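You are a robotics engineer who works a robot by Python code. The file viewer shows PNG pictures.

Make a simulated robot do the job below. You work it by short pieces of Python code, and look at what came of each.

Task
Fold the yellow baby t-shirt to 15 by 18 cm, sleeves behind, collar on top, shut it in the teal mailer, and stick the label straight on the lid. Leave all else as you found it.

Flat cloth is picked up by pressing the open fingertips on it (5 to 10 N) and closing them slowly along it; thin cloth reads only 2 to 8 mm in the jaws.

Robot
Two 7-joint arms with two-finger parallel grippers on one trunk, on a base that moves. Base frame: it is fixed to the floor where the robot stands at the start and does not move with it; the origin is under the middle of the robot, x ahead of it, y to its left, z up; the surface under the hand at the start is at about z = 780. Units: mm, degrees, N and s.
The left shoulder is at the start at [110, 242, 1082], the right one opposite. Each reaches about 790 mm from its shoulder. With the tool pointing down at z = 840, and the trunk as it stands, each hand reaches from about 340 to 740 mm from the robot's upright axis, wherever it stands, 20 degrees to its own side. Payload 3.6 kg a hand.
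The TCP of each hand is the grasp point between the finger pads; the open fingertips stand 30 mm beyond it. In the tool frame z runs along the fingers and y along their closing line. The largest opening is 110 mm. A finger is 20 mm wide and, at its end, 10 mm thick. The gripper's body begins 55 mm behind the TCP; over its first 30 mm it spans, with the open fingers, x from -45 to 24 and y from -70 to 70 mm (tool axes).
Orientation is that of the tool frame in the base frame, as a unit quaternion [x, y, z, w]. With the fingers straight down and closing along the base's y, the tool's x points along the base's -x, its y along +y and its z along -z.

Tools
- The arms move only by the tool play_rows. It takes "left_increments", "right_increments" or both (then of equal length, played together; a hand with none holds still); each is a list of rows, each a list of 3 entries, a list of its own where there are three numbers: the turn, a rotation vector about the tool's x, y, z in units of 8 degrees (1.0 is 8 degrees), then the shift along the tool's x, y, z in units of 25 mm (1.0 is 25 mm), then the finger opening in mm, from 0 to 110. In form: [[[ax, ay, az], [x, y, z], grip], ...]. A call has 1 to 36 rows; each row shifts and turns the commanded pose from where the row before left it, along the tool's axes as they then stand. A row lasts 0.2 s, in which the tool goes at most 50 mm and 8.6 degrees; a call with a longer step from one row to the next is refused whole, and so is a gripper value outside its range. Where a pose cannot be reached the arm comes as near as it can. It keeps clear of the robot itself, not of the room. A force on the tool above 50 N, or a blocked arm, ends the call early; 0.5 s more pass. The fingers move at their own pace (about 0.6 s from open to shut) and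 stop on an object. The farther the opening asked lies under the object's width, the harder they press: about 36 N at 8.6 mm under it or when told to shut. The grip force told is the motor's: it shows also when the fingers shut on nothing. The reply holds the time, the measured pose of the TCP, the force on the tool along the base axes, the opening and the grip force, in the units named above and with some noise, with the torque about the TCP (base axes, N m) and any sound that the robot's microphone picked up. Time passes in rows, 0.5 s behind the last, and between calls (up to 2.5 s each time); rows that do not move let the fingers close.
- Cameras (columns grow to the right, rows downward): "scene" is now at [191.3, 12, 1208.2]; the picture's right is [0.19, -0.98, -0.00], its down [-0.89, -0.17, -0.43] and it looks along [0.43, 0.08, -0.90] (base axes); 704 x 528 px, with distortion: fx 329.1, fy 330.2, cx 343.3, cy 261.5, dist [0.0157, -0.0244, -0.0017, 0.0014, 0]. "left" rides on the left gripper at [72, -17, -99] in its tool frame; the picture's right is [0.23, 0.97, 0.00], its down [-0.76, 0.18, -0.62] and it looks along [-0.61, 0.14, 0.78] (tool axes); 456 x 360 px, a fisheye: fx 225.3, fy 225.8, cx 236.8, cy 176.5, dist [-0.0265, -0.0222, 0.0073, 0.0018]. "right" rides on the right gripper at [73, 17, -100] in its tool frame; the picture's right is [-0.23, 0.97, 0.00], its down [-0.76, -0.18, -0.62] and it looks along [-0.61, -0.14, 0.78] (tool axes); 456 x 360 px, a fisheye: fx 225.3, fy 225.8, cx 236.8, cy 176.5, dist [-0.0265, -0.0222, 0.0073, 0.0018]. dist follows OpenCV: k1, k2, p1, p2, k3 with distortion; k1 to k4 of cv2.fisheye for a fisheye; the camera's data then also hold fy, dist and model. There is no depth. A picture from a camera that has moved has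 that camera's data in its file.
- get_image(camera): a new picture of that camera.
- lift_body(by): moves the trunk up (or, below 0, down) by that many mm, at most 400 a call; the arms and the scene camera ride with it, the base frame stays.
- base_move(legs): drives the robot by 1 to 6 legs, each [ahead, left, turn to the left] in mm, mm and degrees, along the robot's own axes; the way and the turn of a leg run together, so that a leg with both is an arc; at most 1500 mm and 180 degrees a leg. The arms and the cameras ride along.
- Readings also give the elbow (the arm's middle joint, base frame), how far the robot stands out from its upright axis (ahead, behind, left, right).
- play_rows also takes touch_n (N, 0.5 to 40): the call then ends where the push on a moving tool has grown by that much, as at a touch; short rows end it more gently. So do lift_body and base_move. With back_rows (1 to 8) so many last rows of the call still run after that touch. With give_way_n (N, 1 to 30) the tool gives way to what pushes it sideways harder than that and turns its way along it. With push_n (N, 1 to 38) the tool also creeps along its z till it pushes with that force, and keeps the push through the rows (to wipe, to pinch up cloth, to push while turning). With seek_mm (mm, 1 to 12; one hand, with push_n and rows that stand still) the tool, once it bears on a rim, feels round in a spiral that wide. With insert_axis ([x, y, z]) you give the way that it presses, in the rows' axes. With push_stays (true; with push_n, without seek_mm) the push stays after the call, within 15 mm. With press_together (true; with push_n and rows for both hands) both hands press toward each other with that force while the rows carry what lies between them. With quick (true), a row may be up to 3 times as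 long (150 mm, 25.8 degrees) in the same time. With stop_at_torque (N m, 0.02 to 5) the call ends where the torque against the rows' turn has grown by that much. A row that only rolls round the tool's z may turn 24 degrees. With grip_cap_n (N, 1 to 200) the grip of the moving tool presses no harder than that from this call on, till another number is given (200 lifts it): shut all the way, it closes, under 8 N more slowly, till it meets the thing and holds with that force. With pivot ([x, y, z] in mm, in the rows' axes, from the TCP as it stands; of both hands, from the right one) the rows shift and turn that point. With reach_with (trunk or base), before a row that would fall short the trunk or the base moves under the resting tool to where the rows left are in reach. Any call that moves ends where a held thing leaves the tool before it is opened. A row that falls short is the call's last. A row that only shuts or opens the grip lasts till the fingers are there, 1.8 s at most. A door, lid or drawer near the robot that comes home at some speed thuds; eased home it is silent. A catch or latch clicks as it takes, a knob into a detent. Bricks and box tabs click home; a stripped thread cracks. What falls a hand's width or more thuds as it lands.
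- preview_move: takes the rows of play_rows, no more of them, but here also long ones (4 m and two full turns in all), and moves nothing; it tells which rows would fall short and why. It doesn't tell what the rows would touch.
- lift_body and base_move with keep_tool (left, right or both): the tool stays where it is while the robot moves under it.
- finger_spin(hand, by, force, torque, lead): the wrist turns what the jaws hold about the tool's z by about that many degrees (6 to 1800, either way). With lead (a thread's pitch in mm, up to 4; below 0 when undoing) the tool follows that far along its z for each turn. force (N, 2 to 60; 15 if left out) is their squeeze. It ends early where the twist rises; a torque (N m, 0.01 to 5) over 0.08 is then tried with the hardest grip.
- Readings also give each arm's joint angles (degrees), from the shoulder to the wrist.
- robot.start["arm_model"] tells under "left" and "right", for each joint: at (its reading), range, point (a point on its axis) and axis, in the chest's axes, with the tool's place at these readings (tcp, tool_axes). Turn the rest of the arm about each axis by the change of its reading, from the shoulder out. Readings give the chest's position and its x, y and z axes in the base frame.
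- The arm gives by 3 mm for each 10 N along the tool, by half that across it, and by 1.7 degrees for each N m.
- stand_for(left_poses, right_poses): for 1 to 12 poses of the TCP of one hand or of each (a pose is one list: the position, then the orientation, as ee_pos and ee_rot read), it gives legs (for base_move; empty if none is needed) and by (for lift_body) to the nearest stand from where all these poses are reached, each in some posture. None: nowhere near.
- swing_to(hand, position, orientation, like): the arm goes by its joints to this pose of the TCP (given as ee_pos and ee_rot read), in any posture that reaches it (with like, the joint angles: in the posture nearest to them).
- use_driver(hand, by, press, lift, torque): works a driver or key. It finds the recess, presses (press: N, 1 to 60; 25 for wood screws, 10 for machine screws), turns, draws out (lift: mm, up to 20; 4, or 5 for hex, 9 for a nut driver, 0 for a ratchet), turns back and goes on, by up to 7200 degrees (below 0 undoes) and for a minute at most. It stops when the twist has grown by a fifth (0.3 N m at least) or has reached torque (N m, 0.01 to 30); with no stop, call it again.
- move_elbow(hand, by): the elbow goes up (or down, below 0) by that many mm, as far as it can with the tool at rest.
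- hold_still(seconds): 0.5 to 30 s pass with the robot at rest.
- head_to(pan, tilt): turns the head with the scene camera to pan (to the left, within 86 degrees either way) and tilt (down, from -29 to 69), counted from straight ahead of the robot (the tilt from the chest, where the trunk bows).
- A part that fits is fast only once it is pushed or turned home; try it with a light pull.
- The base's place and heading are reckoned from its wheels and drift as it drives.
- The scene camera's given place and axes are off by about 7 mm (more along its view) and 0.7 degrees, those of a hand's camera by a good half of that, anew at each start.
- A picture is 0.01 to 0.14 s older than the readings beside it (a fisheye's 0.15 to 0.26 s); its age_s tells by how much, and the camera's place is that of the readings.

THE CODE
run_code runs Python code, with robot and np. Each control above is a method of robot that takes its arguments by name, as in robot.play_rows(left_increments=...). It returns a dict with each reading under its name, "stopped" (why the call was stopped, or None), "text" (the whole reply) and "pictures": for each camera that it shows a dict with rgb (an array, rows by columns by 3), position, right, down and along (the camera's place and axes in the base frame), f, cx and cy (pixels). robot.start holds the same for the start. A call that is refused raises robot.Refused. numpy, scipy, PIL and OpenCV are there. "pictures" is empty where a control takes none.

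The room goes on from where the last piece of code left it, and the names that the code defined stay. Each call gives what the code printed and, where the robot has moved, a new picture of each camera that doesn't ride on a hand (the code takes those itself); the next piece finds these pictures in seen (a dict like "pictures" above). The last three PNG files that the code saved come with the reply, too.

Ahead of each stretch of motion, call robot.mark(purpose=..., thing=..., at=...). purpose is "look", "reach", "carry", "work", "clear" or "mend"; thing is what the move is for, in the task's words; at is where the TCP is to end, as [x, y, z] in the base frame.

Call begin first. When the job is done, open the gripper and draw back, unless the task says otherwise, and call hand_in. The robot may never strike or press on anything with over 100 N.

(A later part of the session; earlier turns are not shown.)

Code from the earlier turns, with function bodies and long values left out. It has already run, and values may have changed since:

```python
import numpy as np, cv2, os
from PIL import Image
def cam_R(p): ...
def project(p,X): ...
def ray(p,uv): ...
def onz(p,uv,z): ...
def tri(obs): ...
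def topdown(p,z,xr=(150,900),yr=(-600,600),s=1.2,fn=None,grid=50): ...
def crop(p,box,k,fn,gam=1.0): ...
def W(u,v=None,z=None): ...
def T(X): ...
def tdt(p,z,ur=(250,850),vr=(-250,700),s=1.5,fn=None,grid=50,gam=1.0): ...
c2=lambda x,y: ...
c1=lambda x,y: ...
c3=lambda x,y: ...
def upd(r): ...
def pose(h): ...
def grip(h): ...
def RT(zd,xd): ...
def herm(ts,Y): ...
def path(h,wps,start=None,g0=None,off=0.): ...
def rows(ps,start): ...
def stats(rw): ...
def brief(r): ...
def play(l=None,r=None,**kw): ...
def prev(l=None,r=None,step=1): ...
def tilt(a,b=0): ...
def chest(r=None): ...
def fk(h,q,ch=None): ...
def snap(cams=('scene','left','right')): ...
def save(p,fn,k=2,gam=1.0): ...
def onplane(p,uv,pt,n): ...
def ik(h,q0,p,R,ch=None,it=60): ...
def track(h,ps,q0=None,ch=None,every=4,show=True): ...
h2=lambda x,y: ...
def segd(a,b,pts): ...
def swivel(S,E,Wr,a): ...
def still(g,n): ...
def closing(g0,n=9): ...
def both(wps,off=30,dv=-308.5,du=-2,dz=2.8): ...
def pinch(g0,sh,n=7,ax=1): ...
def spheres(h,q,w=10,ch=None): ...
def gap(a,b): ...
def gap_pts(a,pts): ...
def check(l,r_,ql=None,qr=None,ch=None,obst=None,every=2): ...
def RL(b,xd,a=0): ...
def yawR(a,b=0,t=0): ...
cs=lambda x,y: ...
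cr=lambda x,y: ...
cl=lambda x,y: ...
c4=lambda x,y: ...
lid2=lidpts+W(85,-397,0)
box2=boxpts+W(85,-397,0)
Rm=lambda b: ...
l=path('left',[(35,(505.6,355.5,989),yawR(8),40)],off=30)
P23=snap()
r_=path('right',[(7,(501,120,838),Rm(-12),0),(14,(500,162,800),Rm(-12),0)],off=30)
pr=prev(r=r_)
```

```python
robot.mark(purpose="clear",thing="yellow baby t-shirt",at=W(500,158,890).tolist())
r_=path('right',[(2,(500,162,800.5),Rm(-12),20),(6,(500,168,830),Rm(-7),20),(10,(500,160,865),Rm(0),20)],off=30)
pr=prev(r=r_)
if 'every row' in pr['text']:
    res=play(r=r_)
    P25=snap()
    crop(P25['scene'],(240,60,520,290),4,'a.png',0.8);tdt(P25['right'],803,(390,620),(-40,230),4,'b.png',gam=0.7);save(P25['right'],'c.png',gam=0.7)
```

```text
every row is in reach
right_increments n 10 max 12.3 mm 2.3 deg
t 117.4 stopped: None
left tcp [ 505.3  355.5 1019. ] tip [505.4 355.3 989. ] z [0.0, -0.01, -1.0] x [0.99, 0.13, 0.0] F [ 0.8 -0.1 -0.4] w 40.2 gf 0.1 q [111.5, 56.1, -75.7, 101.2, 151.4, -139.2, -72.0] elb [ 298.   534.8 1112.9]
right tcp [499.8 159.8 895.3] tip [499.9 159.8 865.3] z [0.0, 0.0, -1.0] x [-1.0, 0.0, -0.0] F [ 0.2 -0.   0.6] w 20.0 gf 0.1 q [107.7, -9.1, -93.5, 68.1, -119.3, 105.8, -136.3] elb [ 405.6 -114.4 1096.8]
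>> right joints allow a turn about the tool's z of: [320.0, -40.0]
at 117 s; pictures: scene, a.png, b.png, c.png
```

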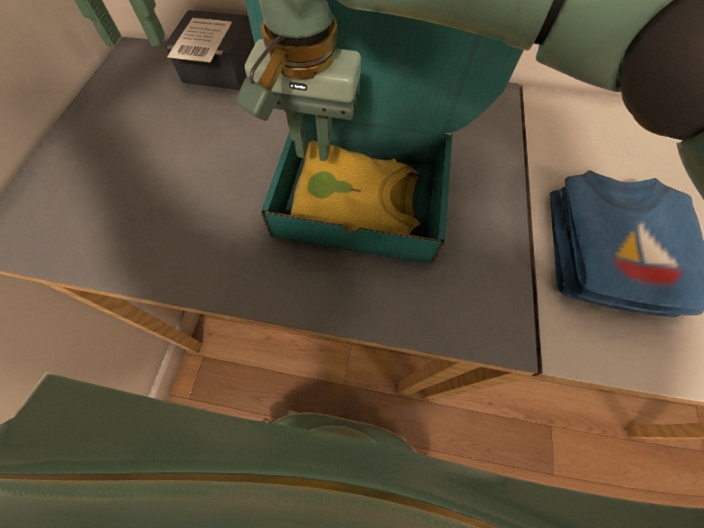

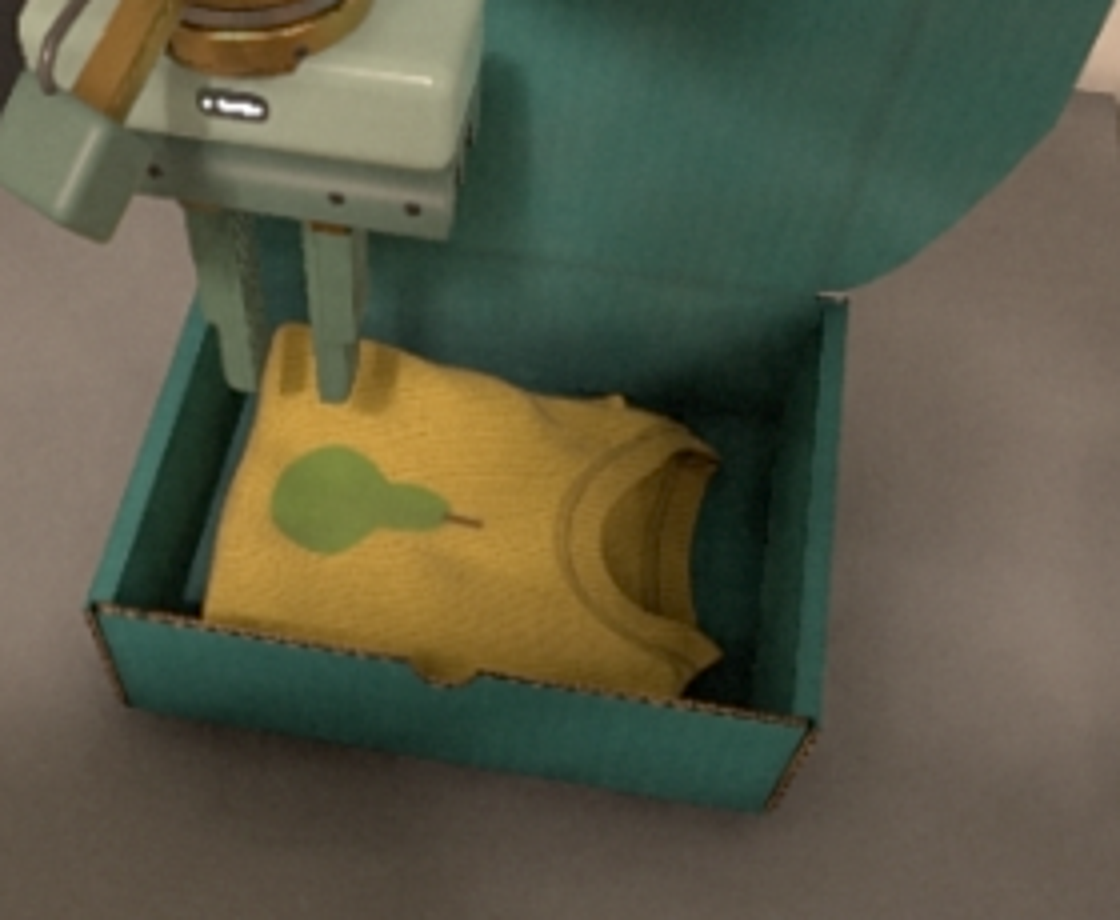

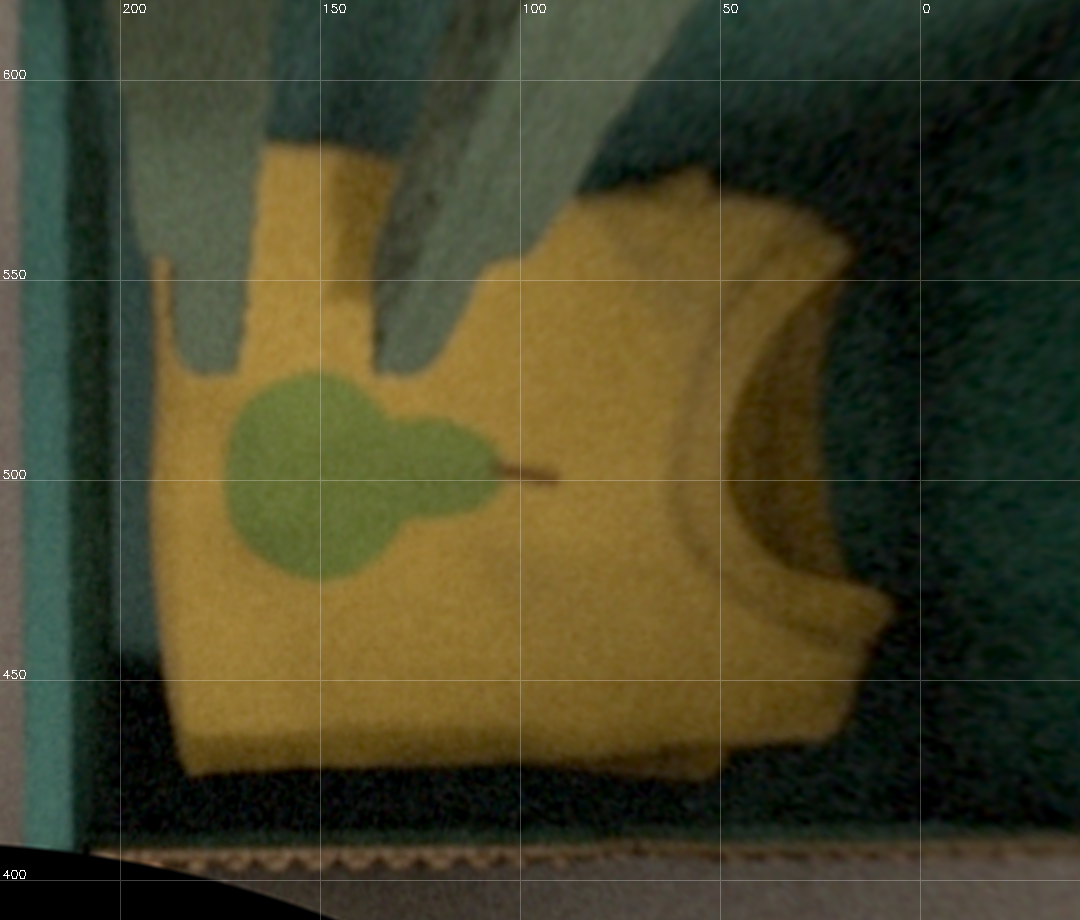

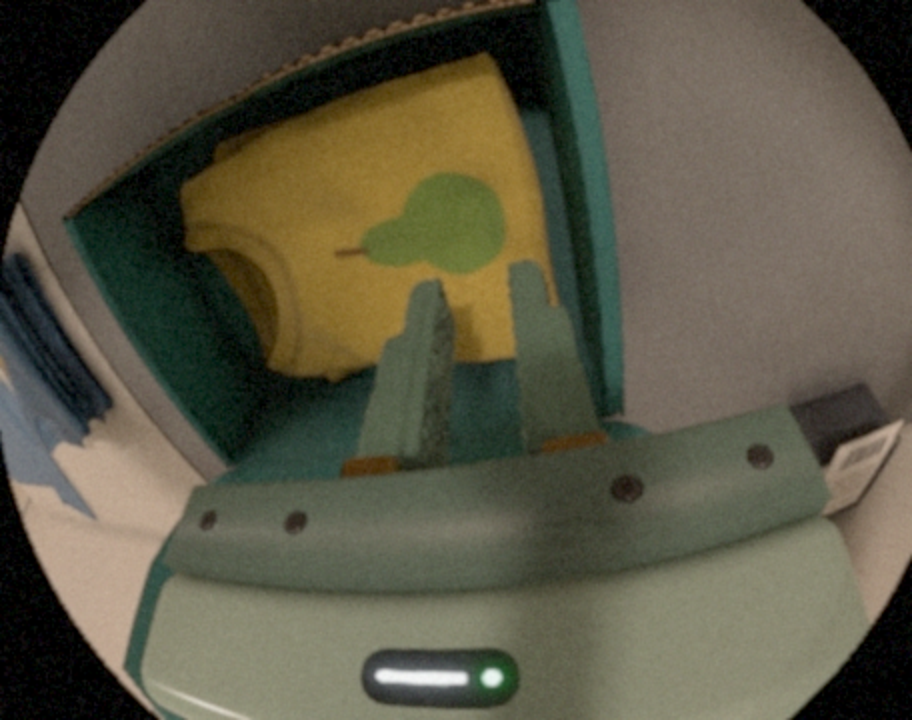

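```python
S,Rc=P25['scene'],P25['right']; c5=lambda x,y:(240+x/4-0.5,60+y/4-0.5)
for n,a,b in [('near collar tip',(722,655),(187,247)),('far collar tip',(720,462),(268,366)),('stem',(482,524),(335,253)),('hem far',(618,397),(334,381))]:
    X,e=tri([(S,c5(*a)),(Rc,h2(*b))]); print(n,T(X),e)
# lid frame
LID=dict(u=591.,z=846.,v=94.,L=178.,hw=108.)
def lidax(psi):
    p=np.radians(psi); return np.array([-np.sin(p),0,np.cos(p)]),np.array([-np.cos(p),0,-np.sin(p)])
Vt=np.array([0,1.,0])
def tuck_pose(side,phi,r=28,lat=82,psi=0,cam=1,lam=90):
    s,n=lidax(psi); d=s*np.cos(np.radians(phi))+n*np.sin(np.radians(phi))
    p=np.array([LID['u'],LID['v'],LID['z']])+s*LID['L']+d*r+side*lat*Vt
    la=np.radians(lam); z=-d*np.cos(la)-side*Vt*np.sin(la); x=cam*(d*np.sin(la)-side*Vt*np.cos(la))
    return p,RT(z,x)
def dust_pose(side,th,r=28,sp=115,psi=0,cam=1,lam=50,tht=None):
    s,n=lidax(psi); D=lambda t: side*Vt*np.cos(np.radians(t))+n*np.sin(np.radians(t))
    p=np.array([LID['u'],LID['v'],LID['z']])+s*sp+side*LID['hw']*Vt+D(th)*r
    d=D(th if tht is None else tht)
    la=np.radians(lam); z=-s*np.cos(la)-d*np.sin(la); x=cam*(s*np.sin(la)-d*np.cos(la))
    return p,RT(z,x)
for h,side in (('right',-1),('left',1)):
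  for cam in (1,-1):
    p0,R0=tuck_pose(side,0,cam=cam)
    ps=path(h,[(10,(500,94+side*200,1000),RL(-side*45,T(pose(h)[1][:,0])),30),(24,p0,R0,30)],off=30)
    ps+=[(W(p)-30*R[:,2],R,6) for p,R in [tuck_pose(side,f,cam=cam) for f in range(10,131,10)]]
    o=track(h,ps,show=False)
    print(h,cam,'maxerr %.0f'%max(e for q,e,p in o),[np.round(o[i][0]).astype(int).tolist() for i in (9,23,30,36)],np.round(T(o[23][2][3])))
```

```text
near collar tip [469.3  -3.7 787. ] [array([ 1.2, -1.5]), array([ 0.6, -2.3])]
far collar tip [565.   5. 784.] [array([ 1. , -2.2]), array([ 0.1, -2.8])]
stem [496.5  93.7 806.4] [array([ 0.8, -1. ]), array([ 0.6, -1.8])]
hem far [582.1  50.7 792.6] [array([ 0.6, -1.6]), array([ 0.1, -2.1])]
right 1 maxerr 283 [[93, 57, -62, 105, -88, 90, -158], [80, 36, -55, 82, -52, 64, -88], [70, 36, -45, 90, -62, 64, -152], [24, 46, -8, 107, -92, 50, -168]] [ 351. -356.  986.]
right -1 maxerr 315 [[92, 56, -60, 105, -89, 91, -158], [115, 39, -112, 82, -142, -60, -92], [104, 45, -97, 90, -159, -53, -157], [93, 6, -55, 12, -161, -139, -166]] [ 359. -368. 1117.]
left 1 maxerr 312 [[86, 64, -52, 99, 155, -104, -105], [66, -3, 24, 79, 143, -148, -171], [61, -3, 22, 112, 157, -160, -171], [71, 16, -12, 144, 136, -160, -171]] [364. 288. 909.]
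left -1 maxerr 0 [[86, 64, -51, 99, 155, -104, -105], [70, 37, -34, 79, 160, -85, -41], [58, 29, -14, 87, 149, -95, -99], [54, 17, -1, 84, 143, -111, -150]] [328. 468. 954.]
at 117 s; pictures: none, as the robot has not moved
```

```python
def lid_points(psi=0,phi=0,thL=0,thR=0):
    s,n=lidax(psi); O=np.array([LID['u'],LID['v'],LID['z']]); out=[]
    for a in np.arange(0,LID['L']+1,8):
        for b in np.arange(-LID['hw'],LID['hw']+1,8): out.append(O+s*a+b*Vt)
    d=s*np.cos(np.radians(phi))+n*np.sin(np.radians(phi))
    for r in np.arange(6,61,6):
        for b in np.arange(-104,105,8): out.append(O+s*LID['L']+d*r+b*Vt)
    for side,th in((1,thL),(-1,thR)):
        d=side*Vt*np.cos(np.radians(th))+n*np.sin(np.radians(th))
        for r in np.arange(6,55,6):
            for a in np.arange(np.interp(r,[0,12,31,54],[0,5,23,72]),170-0.3*r,6): out.append(O+s*a+side*LID['hw']*Vt+d*r)
    return W(np.array(out))
box2=W(np.array([[u,v,z] for z in(800,825,845) for u,v in [(409,v) for v in range(-26,215,8)]+[(591,v) for v in range(-26,215,8)]+[(u,v) for u in range(409,592,8) for v in(-26,-14,202,214)]],float))
pL,RLt=tuck_pose(1,0,lat=170,cam=-1)
pR,RRd=dust_pose(-1,0,r=100,sp=165,cam=1)
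print(pL,pR)
l=path('left',[(24,pL,RLt,30)],off=30)
r_=path('right',[(6,(490,120,915),Rm(0),30),(15,(490,-60,990),RT(tilt(0,25),(-0.8,0.6,0)),30),(24,pR,RRd,30)],off=30)
ql,qr=check(l,r_,every=3,obst=np.vstack([lid_points(),box2])); print(stats(rows(l,pose('left'))),stats(rows(r_,pose('right')))); pr=prev(l,r_)
def seq(f,vals,g): return [(W(p)-30*R[:,2],R,g) for p,R in [f(x) for x in vals]]
for lam in (50,60):
    l2=seq(lambda t:dust_pose(1,t,cam=-1,lam=lam),range(0,101,10),6)+seq(lambda t:dust_pose(1,92,cam=-1,psi=t,lam=lam),range(10,41,10),6)
    r2=seq(lambda t:dust_pose(-1,t,cam=1,lam=lam),range(0,101,10),6)+seq(lambda t:dust_pose(-1,92,cam=1,psi=t,lam=lam),range(10,41,10),6)
    check(l2,r2,ql,qr,every=2,obst=box2)
```

```text
[ 591.  264. 1052.] [ 591. -114. 1011.]
3 err 0 0 arms 94 obst 94 47 vmax 587 qL [112, 55, -76, 97, 154, -139, -71] qR [110, -6, -93, 72, -119, 107, -136]
6 err 0 0 arms 125 obst 79 53 vmax 577 qL [113, 53, -78, 86, 162, -138, -70] qR [113, -1, -91, 79, -117, 110, -136]
9 err 26 0 arms 180 obst 58 51 vmax 580 qL [113, 53, -81, 81, 162, -123, -73] qR [114, 11, -87, 89, -115, 111, -131]
12 err 42 0 arms 264 obst 39 58 vmax 574 qL [93, 51, -55, 77, 162, -123, -57] qR [110, 29, -78, 101, -112, 109, -123]
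15 err 39 0 arms 322 obst 38 76 vmax 551 qL [78, 44, -31, 73, 162, -123, -41] qR [104, 43, -69, 107, -107, 105, -113]
18 err 15 0 arms 348 obst 46 52 vmax 538 qL [71, 29, -5, 67, 162, -138, -16] qR [98, 48, -63, 101, -101, 102, -102]
21 err 0 0 arms 369 obst 50 38 vmax 539 qL [68, 20, 8, 67, 159, -140, -5] qR [94, 46, -59, 86, -95, 101, -91]
24 err 0 0 arms 371 obst 50 52 vmax 536 qL [66, 18, 12, 70, 155, -136, -4] qR [94, 44, -58, 78, -93, 101, -85]
n 24 max 6.9 mm 7.2 deg n 24 max 28.5 mm 9.1 deg
left hand would fall short: row 8, 9, 10, 11, 12, 13, 14, 15, 16, 17, 18, 19, 20, 21, 22, 23, 24 (row 8: joint 5 at its end (1 is at the shoulder); short by 9.0 mm and 8.0 degrees; another posture of the arm reaches the last pose; with reach_with the robot looks for a place from which the rows are in reach)
2 err 0 0 arms 263 obst 114 114 vmax 458 qL [63, 21, -4, 90, 131, -141, 10] qR [84, 41, -56, 93, -100, 81, -59]
4 err 0 0 arms 248 obst 113 113 vmax 448 qL [55, 19, 0, 108, 114, -134, 24] qR [82, 46, -57, 110, -118, 71, -22]
6 err 0 0 arms 227 obst 113 113 vmax 435 qL [50, 17, -3, 122, 95, -132, 42] qR [84, 44, -61, 122, -145, 79, 12]
8 err 0 0 arms 161 obst 112 112 vmax 417 qL [50, 14, -13, 130, 79, -138, 65] qR [112, 39, -94, 126, -157, 83, 53]
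10 err 0 0 arms 80 obst 80 112 vmax 371 qL [52, 6, -23, 130, 68, -156, 92] qR [130, 22, -112, 122, -154, 93, 80]
12 err 0 0 arms 72 obst 90 104 vmax 386 qL [43, 10, -29, 138, 42, -136, 79] qR [139, 12, -125, 129, -164, 96, 101]
14 err 4 35 arms 61 obst 30 88 vmax 514 qL [45, 37, -61, 143, 7, -112, 102] qR [148, -13, -137, 133, -164, 104, 129]
15 err 0 74 arms 76 obst 21 84 vmax 532 qL [43, 41, -71, 141, -15, -104, 109] qR [147, -13, -136, 133, -164, 108, 128]
2 err 0 0 arms 265 obst 113 113 vmax 469 qL [59, 17, 4, 89, 131, -138, 4] qR [77, 43, -51, 94, -92, 74, -63]
4 err 0 0 arms 250 obst 112 112 vmax 443 qL [49, 12, 10, 110, 111, -131, 15] qR [73, 49, -52, 113, -114, 58, -22]
6 err 0 0 arms 228 obst 106 111 vmax 395 qL [43, 4, 8, 126, 88, -128, 27] qR [74, 47, -57, 126, -152, 68, 16]
8 err 0 11 arms 168 obst 88 114 vmax 347 qL [39, -5, -1, 135, 58, -127, 36] qR [132, 35, -120, 130, -164, 68, 81]
10 err 0 0 arms 80 obst 86 111 vmax 347 qL [38, -10, -15, 135, 26, -124, 47] qR [154, 0, -140, 126, -152, 70, 124]
12 err 0 0 arms 71 obst 64 103 vmax 348 qL [30, 2, -26, 140, 14, -108, 54] qR [155, -12, -143, 131, -162, 85, 137]
14 err 0 71 arms 78 obst 11 94 vmax 446 qL [16, 22, -39, 141, -26, -74, 71] qR [150, -12, -137, 132, -162, 103, 129]
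15 err 0 110 arms 92 obst 7 92 vmax 462 qL [10, 25, -41, 135, -51, -62, 86] qR [147, -12, -135, 132, -162, 110, 126]
at 117 s; pictures: scene
```

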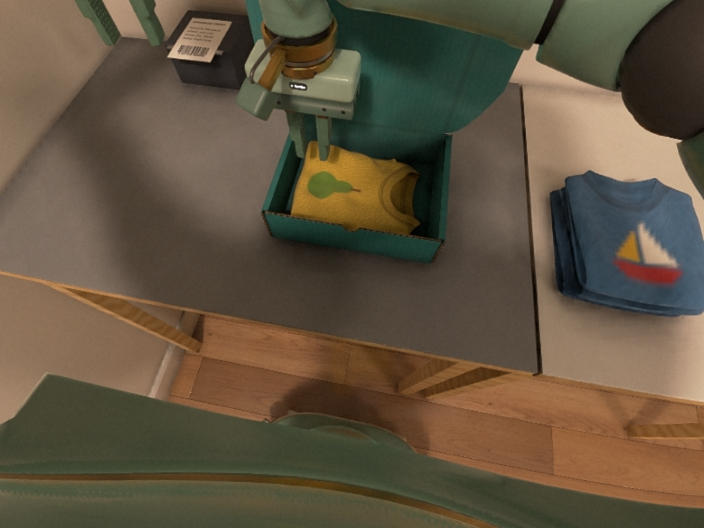

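```python
LAM=24
pL,RLd=dust_pose(1,0,r=58,sp=185,cam=-1,lam=LAM)
pR,RRd=dust_pose(-1,0,r=58,sp=185,cam=1,lam=LAM)
l=path('left',[(10,(540,330,1020),yawR(45,-10),30),(22,pL,RLd,24)],off=30)
r_=path('right',[(5,(490,125,912),Rm(0),24),(13,(490,-40,1000),yawR(140,10),24),(22,pR,RRd,24)],off=30)
ql,qr=check(l,r_,every=3,obst=np.vstack([lid_points(),box2])); print(stats(rows(l,pose('left'))),stats(rows(r_,pose('right'))))
ths=list(range(0,121,10))
l2=seq(lambda t:dust_pose(1,t,r=34,sp=130,cam=-1,lam=LAM,tht=min(t,105)),ths,6)
r2=seq(lambda t:dust_pose(-1,t,r=34,sp=130,cam=1,lam=LAM,tht=min(t,105)),ths,6)
core=lid_points(thL=0,thR=0); core=core[np.abs(T(core)[:,1]-94)<106]
check(l2,r2,ql,qr,every=2,obst=core)
prev(l[1::2]+l2,r_[1::2]+r2)
```

```text
3 err 0 0 arms 94 obst 93 49 vmax 588 qL [113, 55, -77, 99, 152, -138, -68] qR [110, -6, -92, 73, -118, 108, -136]
6 err 0 0 arms 134 obst 81 53 vmax 582 qL [115, 54, -79, 94, 153, -135, -59] qR [114, 1, -90, 81, -117, 111, -135]
9 err 0 0 arms 207 obst 71 53 vmax 575 qL [117, 52, -80, 90, 153, -131, -50] qR [115, 16, -86, 92, -115, 114, -125]
12 err 0 0 arms 285 obst 60 54 vmax 567 qL [118, 50, -82, 86, 153, -127, -41] qR [115, 29, -80, 100, -114, 117, -112]
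15 err 0 0 arms 290 obst 46 52 vmax 553 qL [119, 46, -84, 80, 154, -122, -31] qR [114, 34, -76, 99, -113, 117, -99]
18 err 0 0 arms 288 obst 38 31 vmax 541 qL [120, 44, -85, 76, 154, -116, -22] qR [112, 34, -73, 87, -113, 117, -87]
21 err 0 0 arms 298 obst 36 34 vmax 534 qL [120, 42, -86, 74, 154, -113, -17] qR [111, 31, -71, 76, -113, 117, -81]
22 err 0 0 arms 299 obst 36 36 vmax 534 qL [120, 42, -86, 74, 154, -113, -16] qR [111, 31, -71, 75, -113, 117, -80]
n 22 max 9.2 mm 5.3 deg n 22 max 30.3 mm 7.7 deg
2 err 0 0 arms 254 obst 37 28 vmax 548 qL [114, 45, -87, 86, 141, -97, -8] qR [102, 32, -68, 86, -117, 107, -60]
4 err 0 0 arms 251 obst 36 29 vmax 564 qL [118, 49, -91, 98, 130, -88, 15] qR [100, 34, -66, 96, -126, 106, -32]
6 err 0 0 arms 200 obst 34 29 vmax 564 qL [123, 49, -97, 107, 121, -84, 43] qR [100, 32, -67, 104, -136, 110, -7]
8 err 0 0 arms 138 obst 31 28 vmax 548 qL [129, 45, -103, 111, 115, -85, 72] qR [103, 28, -70, 106, -146, 117, 15]
10 err 0 0 arms 80 obst 28 28 vmax 515 qL [134, 37, -109, 111, 115, -88, 99] qR [106, 22, -74, 104, -154, 126, 32]
12 err 0 0 arms 34 obst 23 23 vmax 479 qL [138, 30, -113, 108, 118, -91, 117] qR [108, 16, -77, 98, -158, 133, 43]
13 err 0 0 arms 23 obst 21 21 vmax 474 qL [137, 29, -113, 107, 118, -91, 117] qR [108, 15, -77, 97, -158, 133, 42]
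every row is in reach
at 117 s; pictures: scene
```

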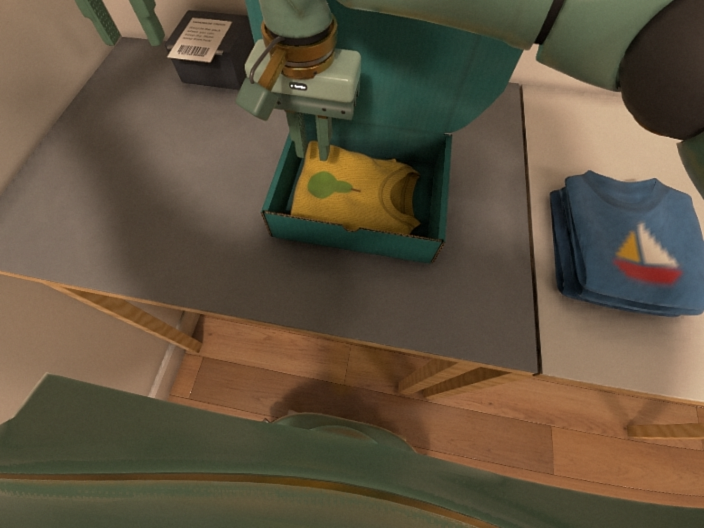

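```python
robot.mark(purpose="reach",thing="teal mailer's dust flaps",at=W(pL+[0,12,27]).tolist())
res=play(l,r_,grip_cap_n=200)
robot.mark(purpose="look",thing="teal mailer's lid",at=W(pL+[0,12,27]).tolist())
res=upd(robot.head_to(pan=5,tilt=42))
P26=snap()
save(P26['scene'],'a.png',gam=0.8);save(P26['left'],'b.png',gam=0.7);save(P26['right'],'c.png',gam=0.7)
```

```text
left_increments n 22 max 9.2 mm 5.3 deg
right_increments n 22 max 30.3 mm 7.7 deg
t 122.3 stopped: None
left tcp [ 592.3  272.8 1057.8] tip [ 592.2  260.6 1030.4] z [-0.0, -0.41, -0.91] x [0.0, 0.91, -0.41] F [ 0.8  0.3 -0.4] w 24.4 gf 0.3 q [119.3, 41.8, -85.9, 73.8, 153.9, -113.0, -16.2] elb [ 345.6  477.6 1148. ]
right tcp [ 591.1  -85.4 1057.1] tip [ 591.   -73.2 1029.7] z [-0.0, 0.41, -0.91] x [0.01, 0.91, 0.41] F [ 1.5 -0.1  4.8] w 24.2 gf 0.0 q [110.9, 31.1, -71.5, 74.9, -112.2, 116.4, -79.9] elb [ 380.8 -329.2 1122. ]
>> left joints allow a turn about the tool's z of: [190.0, -200.0]
>> right joints allow a turn about the tool's z of: [270.0, -90.0]
at 124 s; pictures: scene, a.png, b.png, c.png
```

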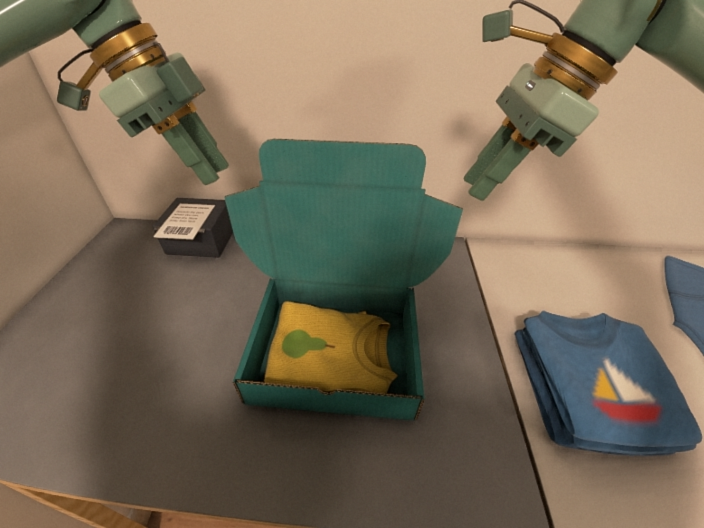

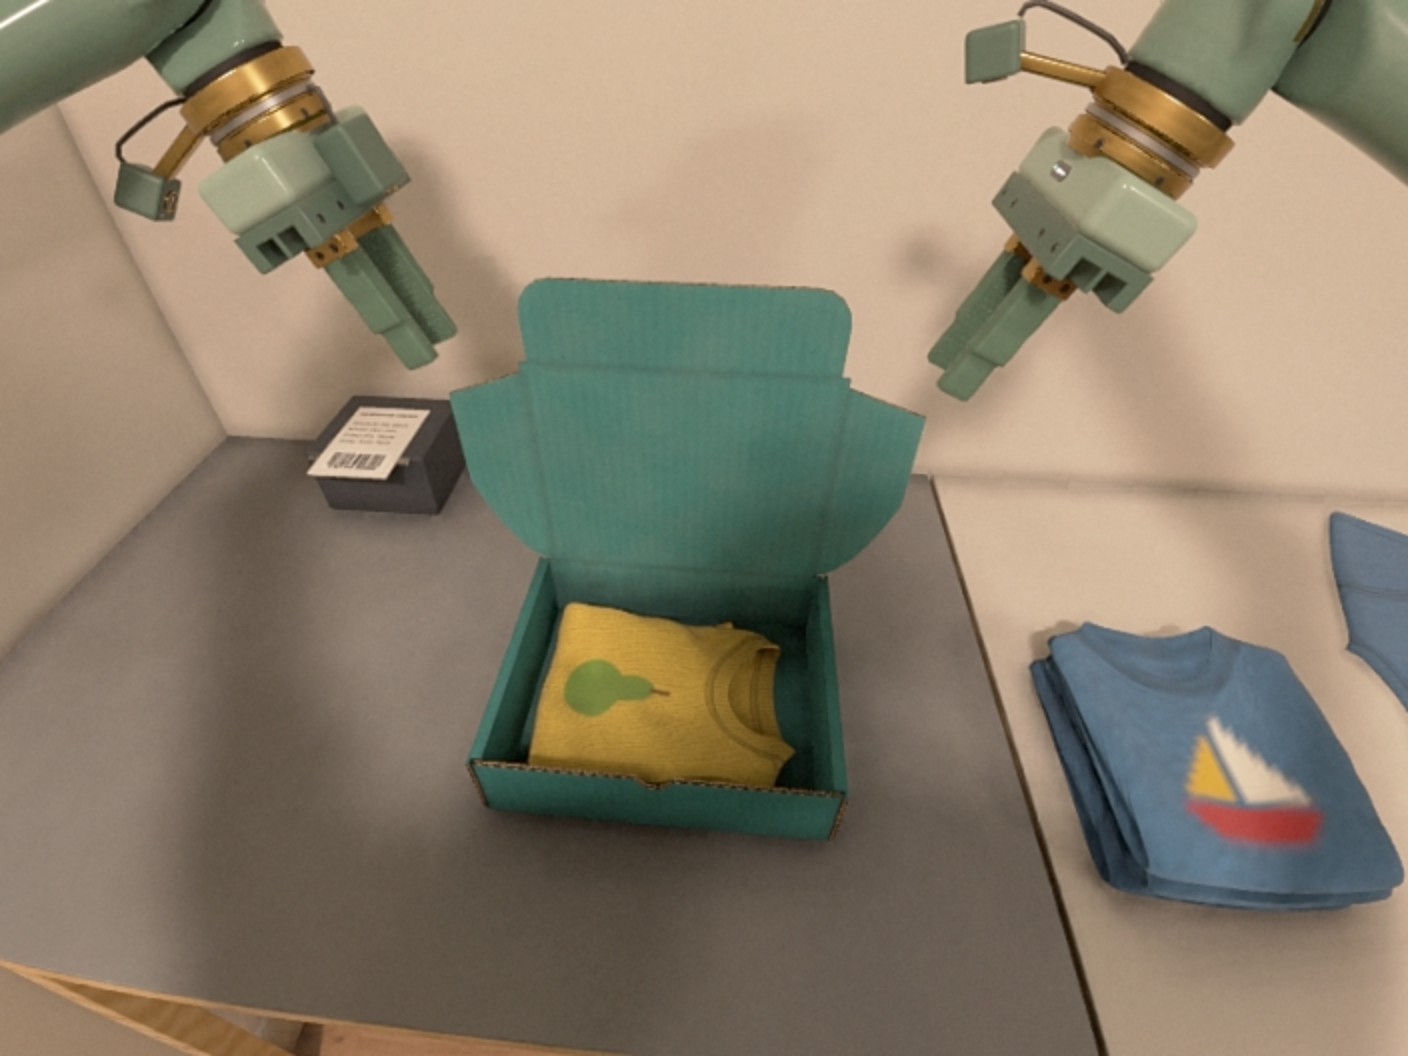

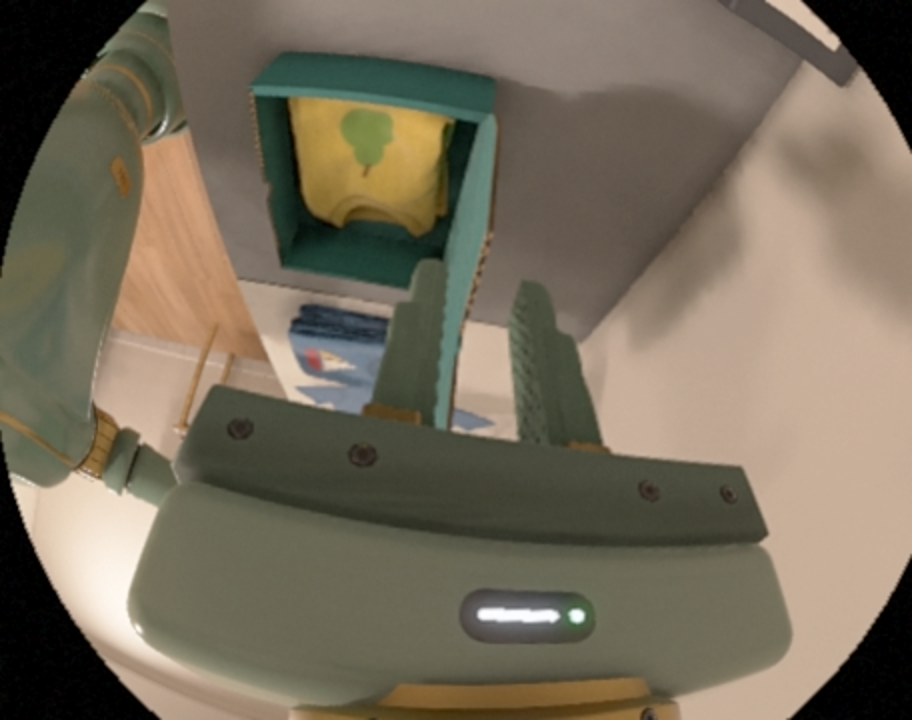

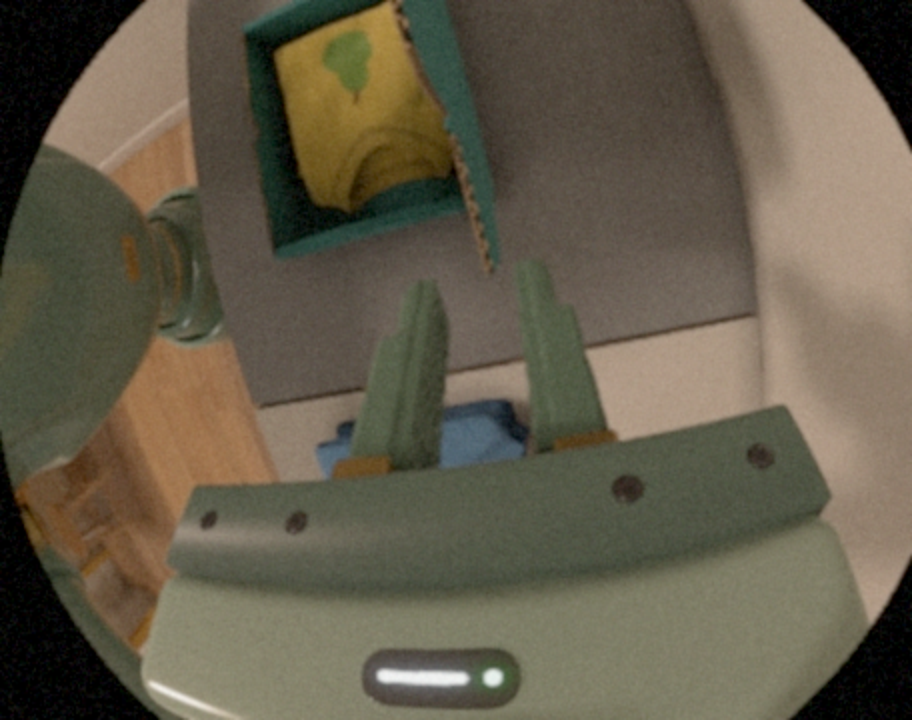

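```python
S,Lc,Rc=P26['scene'],P26['left'],P26['right']
for n,obs in [('L flap corner',[(S,h2(450,393)),(Lc,h2(492,232))]),('R flap corner',[(S,h2(925,416)),(Rc,h2(490,270))]),('FTL',[(S,h2(469,762)),(Lc,h2(251,91)),(Rc,h2(246,30))]),('FTR',[(S,h2(848,795)),(Lc,h2(281,266)),(Rc,h2(276,257))])]:
    X,e=tri(obs); print(n,T(X),e)
for n,a in [('Lflap',(450,393)),('Rflap',(925,416)),('Lcrease top',(528,378)),('Rcrease top',(842,392)),('Lcrease bot',(553,555)),('Rcrease bot',(819,570)),('tuckL',(522,363)),('tuckR',(848,379)),('top',(686,284)),('tuck side L',(519,305)),('tuck side R',(852,320)),('hinge',(686,565))]:
    print(n,onplane(S,h2(*a),(593,0,0),(1,0,0))[0])
def draw(p,pts,fn,box,k=4,gam=0.8):
    a=(255*(p['rgb']/255.)**gam).astype(np.uint8); im=np.array(Image.fromarray(a).crop(box).resize(((box[2]-box[0])*k,(box[3]-box[1])*k),Image.BICUBIC))
    for uv in project(p,np.array(pts)): cv2.circle(im,(int((uv[0]+.5-box[0])*k),int((uv[1]+.5-box[1])*k)),3,(255,0,0),-1)
    Image.fromarray(im).save(fn)
def tipc(h,hw=7.5):
    p,R=pose(h); w=grip(h); return [p+R@np.array([x,s*y,30]) for x in(-hw,hw) for s in(-1,1) for y in(w/2,w/2+10)]
draw(S,tipc('left')+tipc('right'),'a.png',(170,120,520,230),4)
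draw(Lc,tipc('left'),'b.png',(170,40,320,220),5);draw(Rc,tipc('right'),'c.png',(170,20,320,200),5)
```

```text
L flap corner [595.9 256.9 999.1] [array([ 0.6, -0.9]), array([-0.9, -1.8])]
R flap corner [595.1 -68.7 997.2] [array([1.4, 0.2]), array([ 0.1, -2.2])]
FTL [411.1 210.  841.4] [array([ 5.5, -1.7]), array([-2.2, -2.4]), array([-0.2, -1. ])]
FTR [409.9 -26.2 836.7] [array([0.8, 0.1]), array([-1. ,  0.2]), array([ 1.3, -0.9])]
Lflap [593.  256.7 999.4]
Rflap [593.  -66.1 998.7]
Lcrease top [ 593.   199.1 1013.9]
Rcrease top [ 593.    -9.6 1014. ]
Lcrease bot [593.  205.4 846.5]
Rcrease bot [593.  -16.8 848.5]
tuckL [ 593.   201.3 1024.9]
tuckR [ 593.   -11.9 1023.5]
top [ 593.    92.3 1081.4]
tuck side L [ 593.   196.4 1064.6]
tuck side R [ 593.    -7.8 1063. ]
hinge [593.   92.6 844.6]
at 124 s; pictures: a.png, b.png, c.png
```

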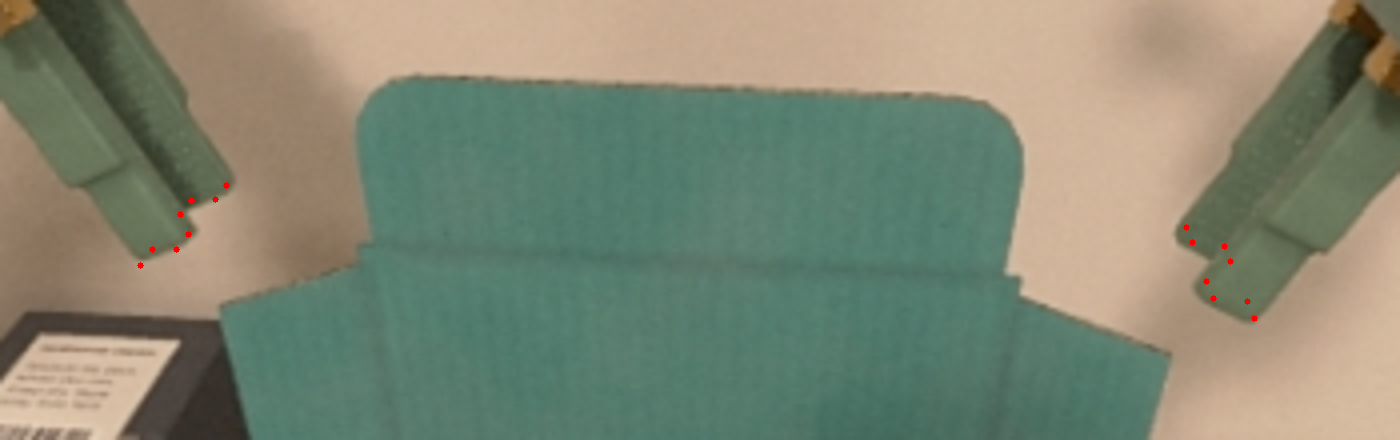

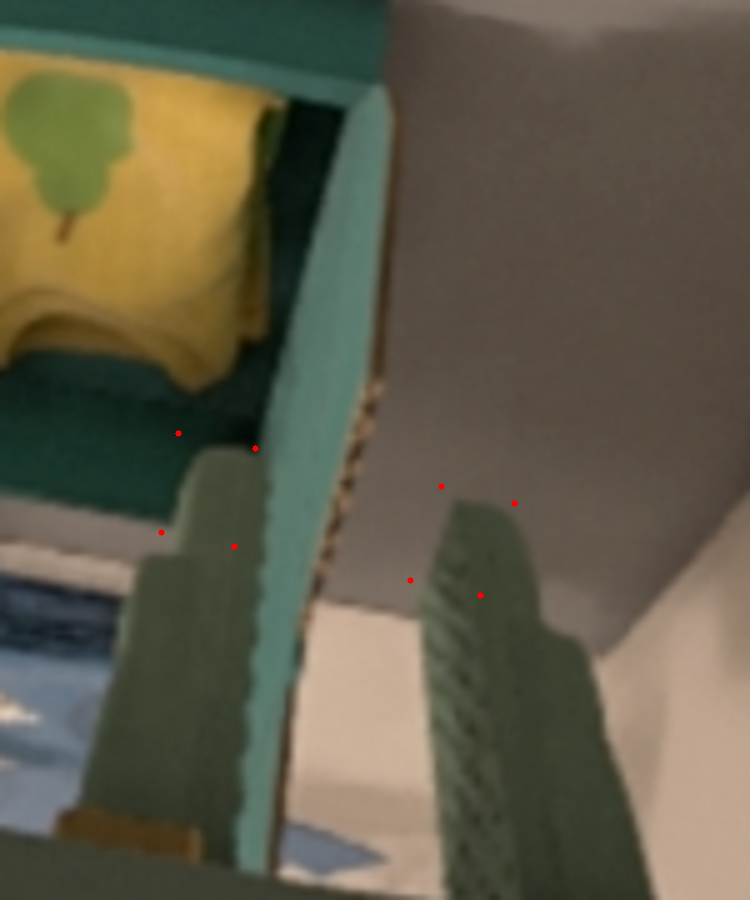

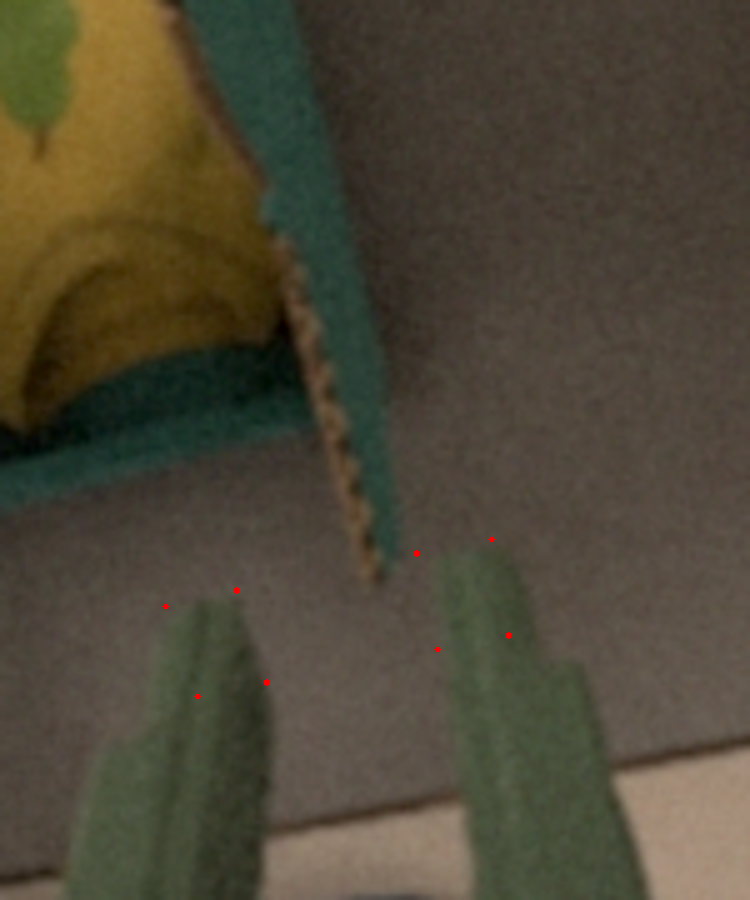

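```python
LID.update(u=594.,z=845.,v=94.5,L=179.,hw=105.)
pL,RLd=dust_pose(1,0,r=35,sp=130,cam=-1,lam=LAM);pR,RRd=dust_pose(-1,0,r=35,sp=130,cam=1,lam=LAM)
l=path('left',[(6,pL+[0,3,7],RLd,24),(9,pL,RLd,6)],off=30); r_=path('right',[(6,pR+[0,-3,7],RRd,24),(9,pR,RRd,6)],off=30)
robot.mark(purpose="reach",thing="teal mailer's dust flaps",at=W(pL+[0,12,27]).tolist())
res=play(l,r_)
ease=lambda a,b,n:[a+(b-a)*(3*t*t-2*t**3) for t in np.arange(1,n+1)/n]
ths=ease(0,122,24)
def dseq(side,cam,ths,psi=0):
    out=[]
    for t in ths:
        p,R=dust_pose(side,t,r=35,sp=130,cam=cam,lam=LAM,tht=t if t<90 else 90+(t-90)*0.5,psi=psi)
        out.append((W(p)-30*R[:,2],R,6 if t<98 else 9.5))
    return out
l=dseq(1,-1,ths);r_=dseq(-1,1,ths)
print(stats(rows(l,pose('left')))); pr=prev(l,r_)
if 'every row' in pr['text'] and abs(res['left_wrist_force'][0])<6:
    robot.mark(purpose="work",thing="teal mailer's dust flaps",at=l[-1][0].tolist())
    res=play(l,r_,touch_n=12); print(T(res['left_ft_torque'])*1000,T(res['right_ft_torque'])*1000)
P27=snap()
save(P27['scene'],'a.png',gam=0.8);save(P27['left'],'b.png',gam=0.7);save(P27['right'],'c.png',gam=0.7)
```

```text
left_increments n 9 max 12.4 mm 0.0 deg
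right_increments n 9 max 12.5 mm 0.1 deg
t 125.6 stopped: None
left tcp [ 593.4  245.8 1002.5] tip [593.4 233.6 975.1] z [-0.0, -0.41, -0.91] x [-0.01, 0.91, -0.41] F [0.5 0.4 0. ] w 5.5 gf 0.1 q [112.5, 41.2, -84.9, 78.9, 145.2, -104.1, -17.5] elb [ 353.6  475.1 1119. ]
right tcp [ 593.2  -57.3 1002.3] tip [593.2 -45.1 974.9] z [0.0, 0.41, -0.91] x [-0.0, 0.91, 0.41] F [ 1.4 -0.4  4.5] w 6.2 gf 0.0 q [104.2, 29.1, -71.3, 78.1, -113.6, 109.0, -74.7] elb [ 388.2 -320.3 1089.1]
>> left joints allow a turn about the tool's z of: [190.0, -210.0]
>> right joints allow a turn about the tool's z of: [270.0, -100.0]
n 24 max 6.3 mm 7.6 deg
every row is in reach
left_increments n 24 max 6.3 mm 7.6 deg
right_increments n 24 max 6.3 mm 7.6 deg
t 130.1 stopped: stopped in row 18 (left hand): the force on the tool changed by as much as was asked; the commanded pose now lies on the row's line, as far along as the tool got
left tcp [ 546.7  201.5 1002.7] tip [559.1 202.2 975.4] z [0.41, 0.02, -0.91] x [-0.91, -0.03, -0.41] F [-0.1  2.1 -0.2] w 9.9 gf 1.7 q [134.0, 36.6, -108.2, 110.9, 114.5, -90.1, 102.2] elb [ 340.   455.7 1204.1]
right tcp [ 547.1  -13.  1002.2] tip [559.2 -13.5 974.8] z [0.4, -0.02, -0.91] x [0.91, -0.04, 0.4] F [ 0.5 -2.2  0.1] w 9.0 gf 1.0 q [111.3, 22.4, -80.6, 102.5, -145.8, 119.6, 39.8] elb [ 398.4 -284.2 1121.1]
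>> left joints allow a turn about the tool's z of: [300.0, -90.0]
>> right joints allow a turn about the tool's z of: [140.0, -230.0]
>> stopped in row 18 (left hand): the force on the tool changed by as much as was asked; the commanded pose now lies on the row's line, as far along as the tool got
[ 3.4 85.4 30. ] [-40.9  91.8   0. ]
at 130 s; pictures: scene, a.png, b.png, c.png
```

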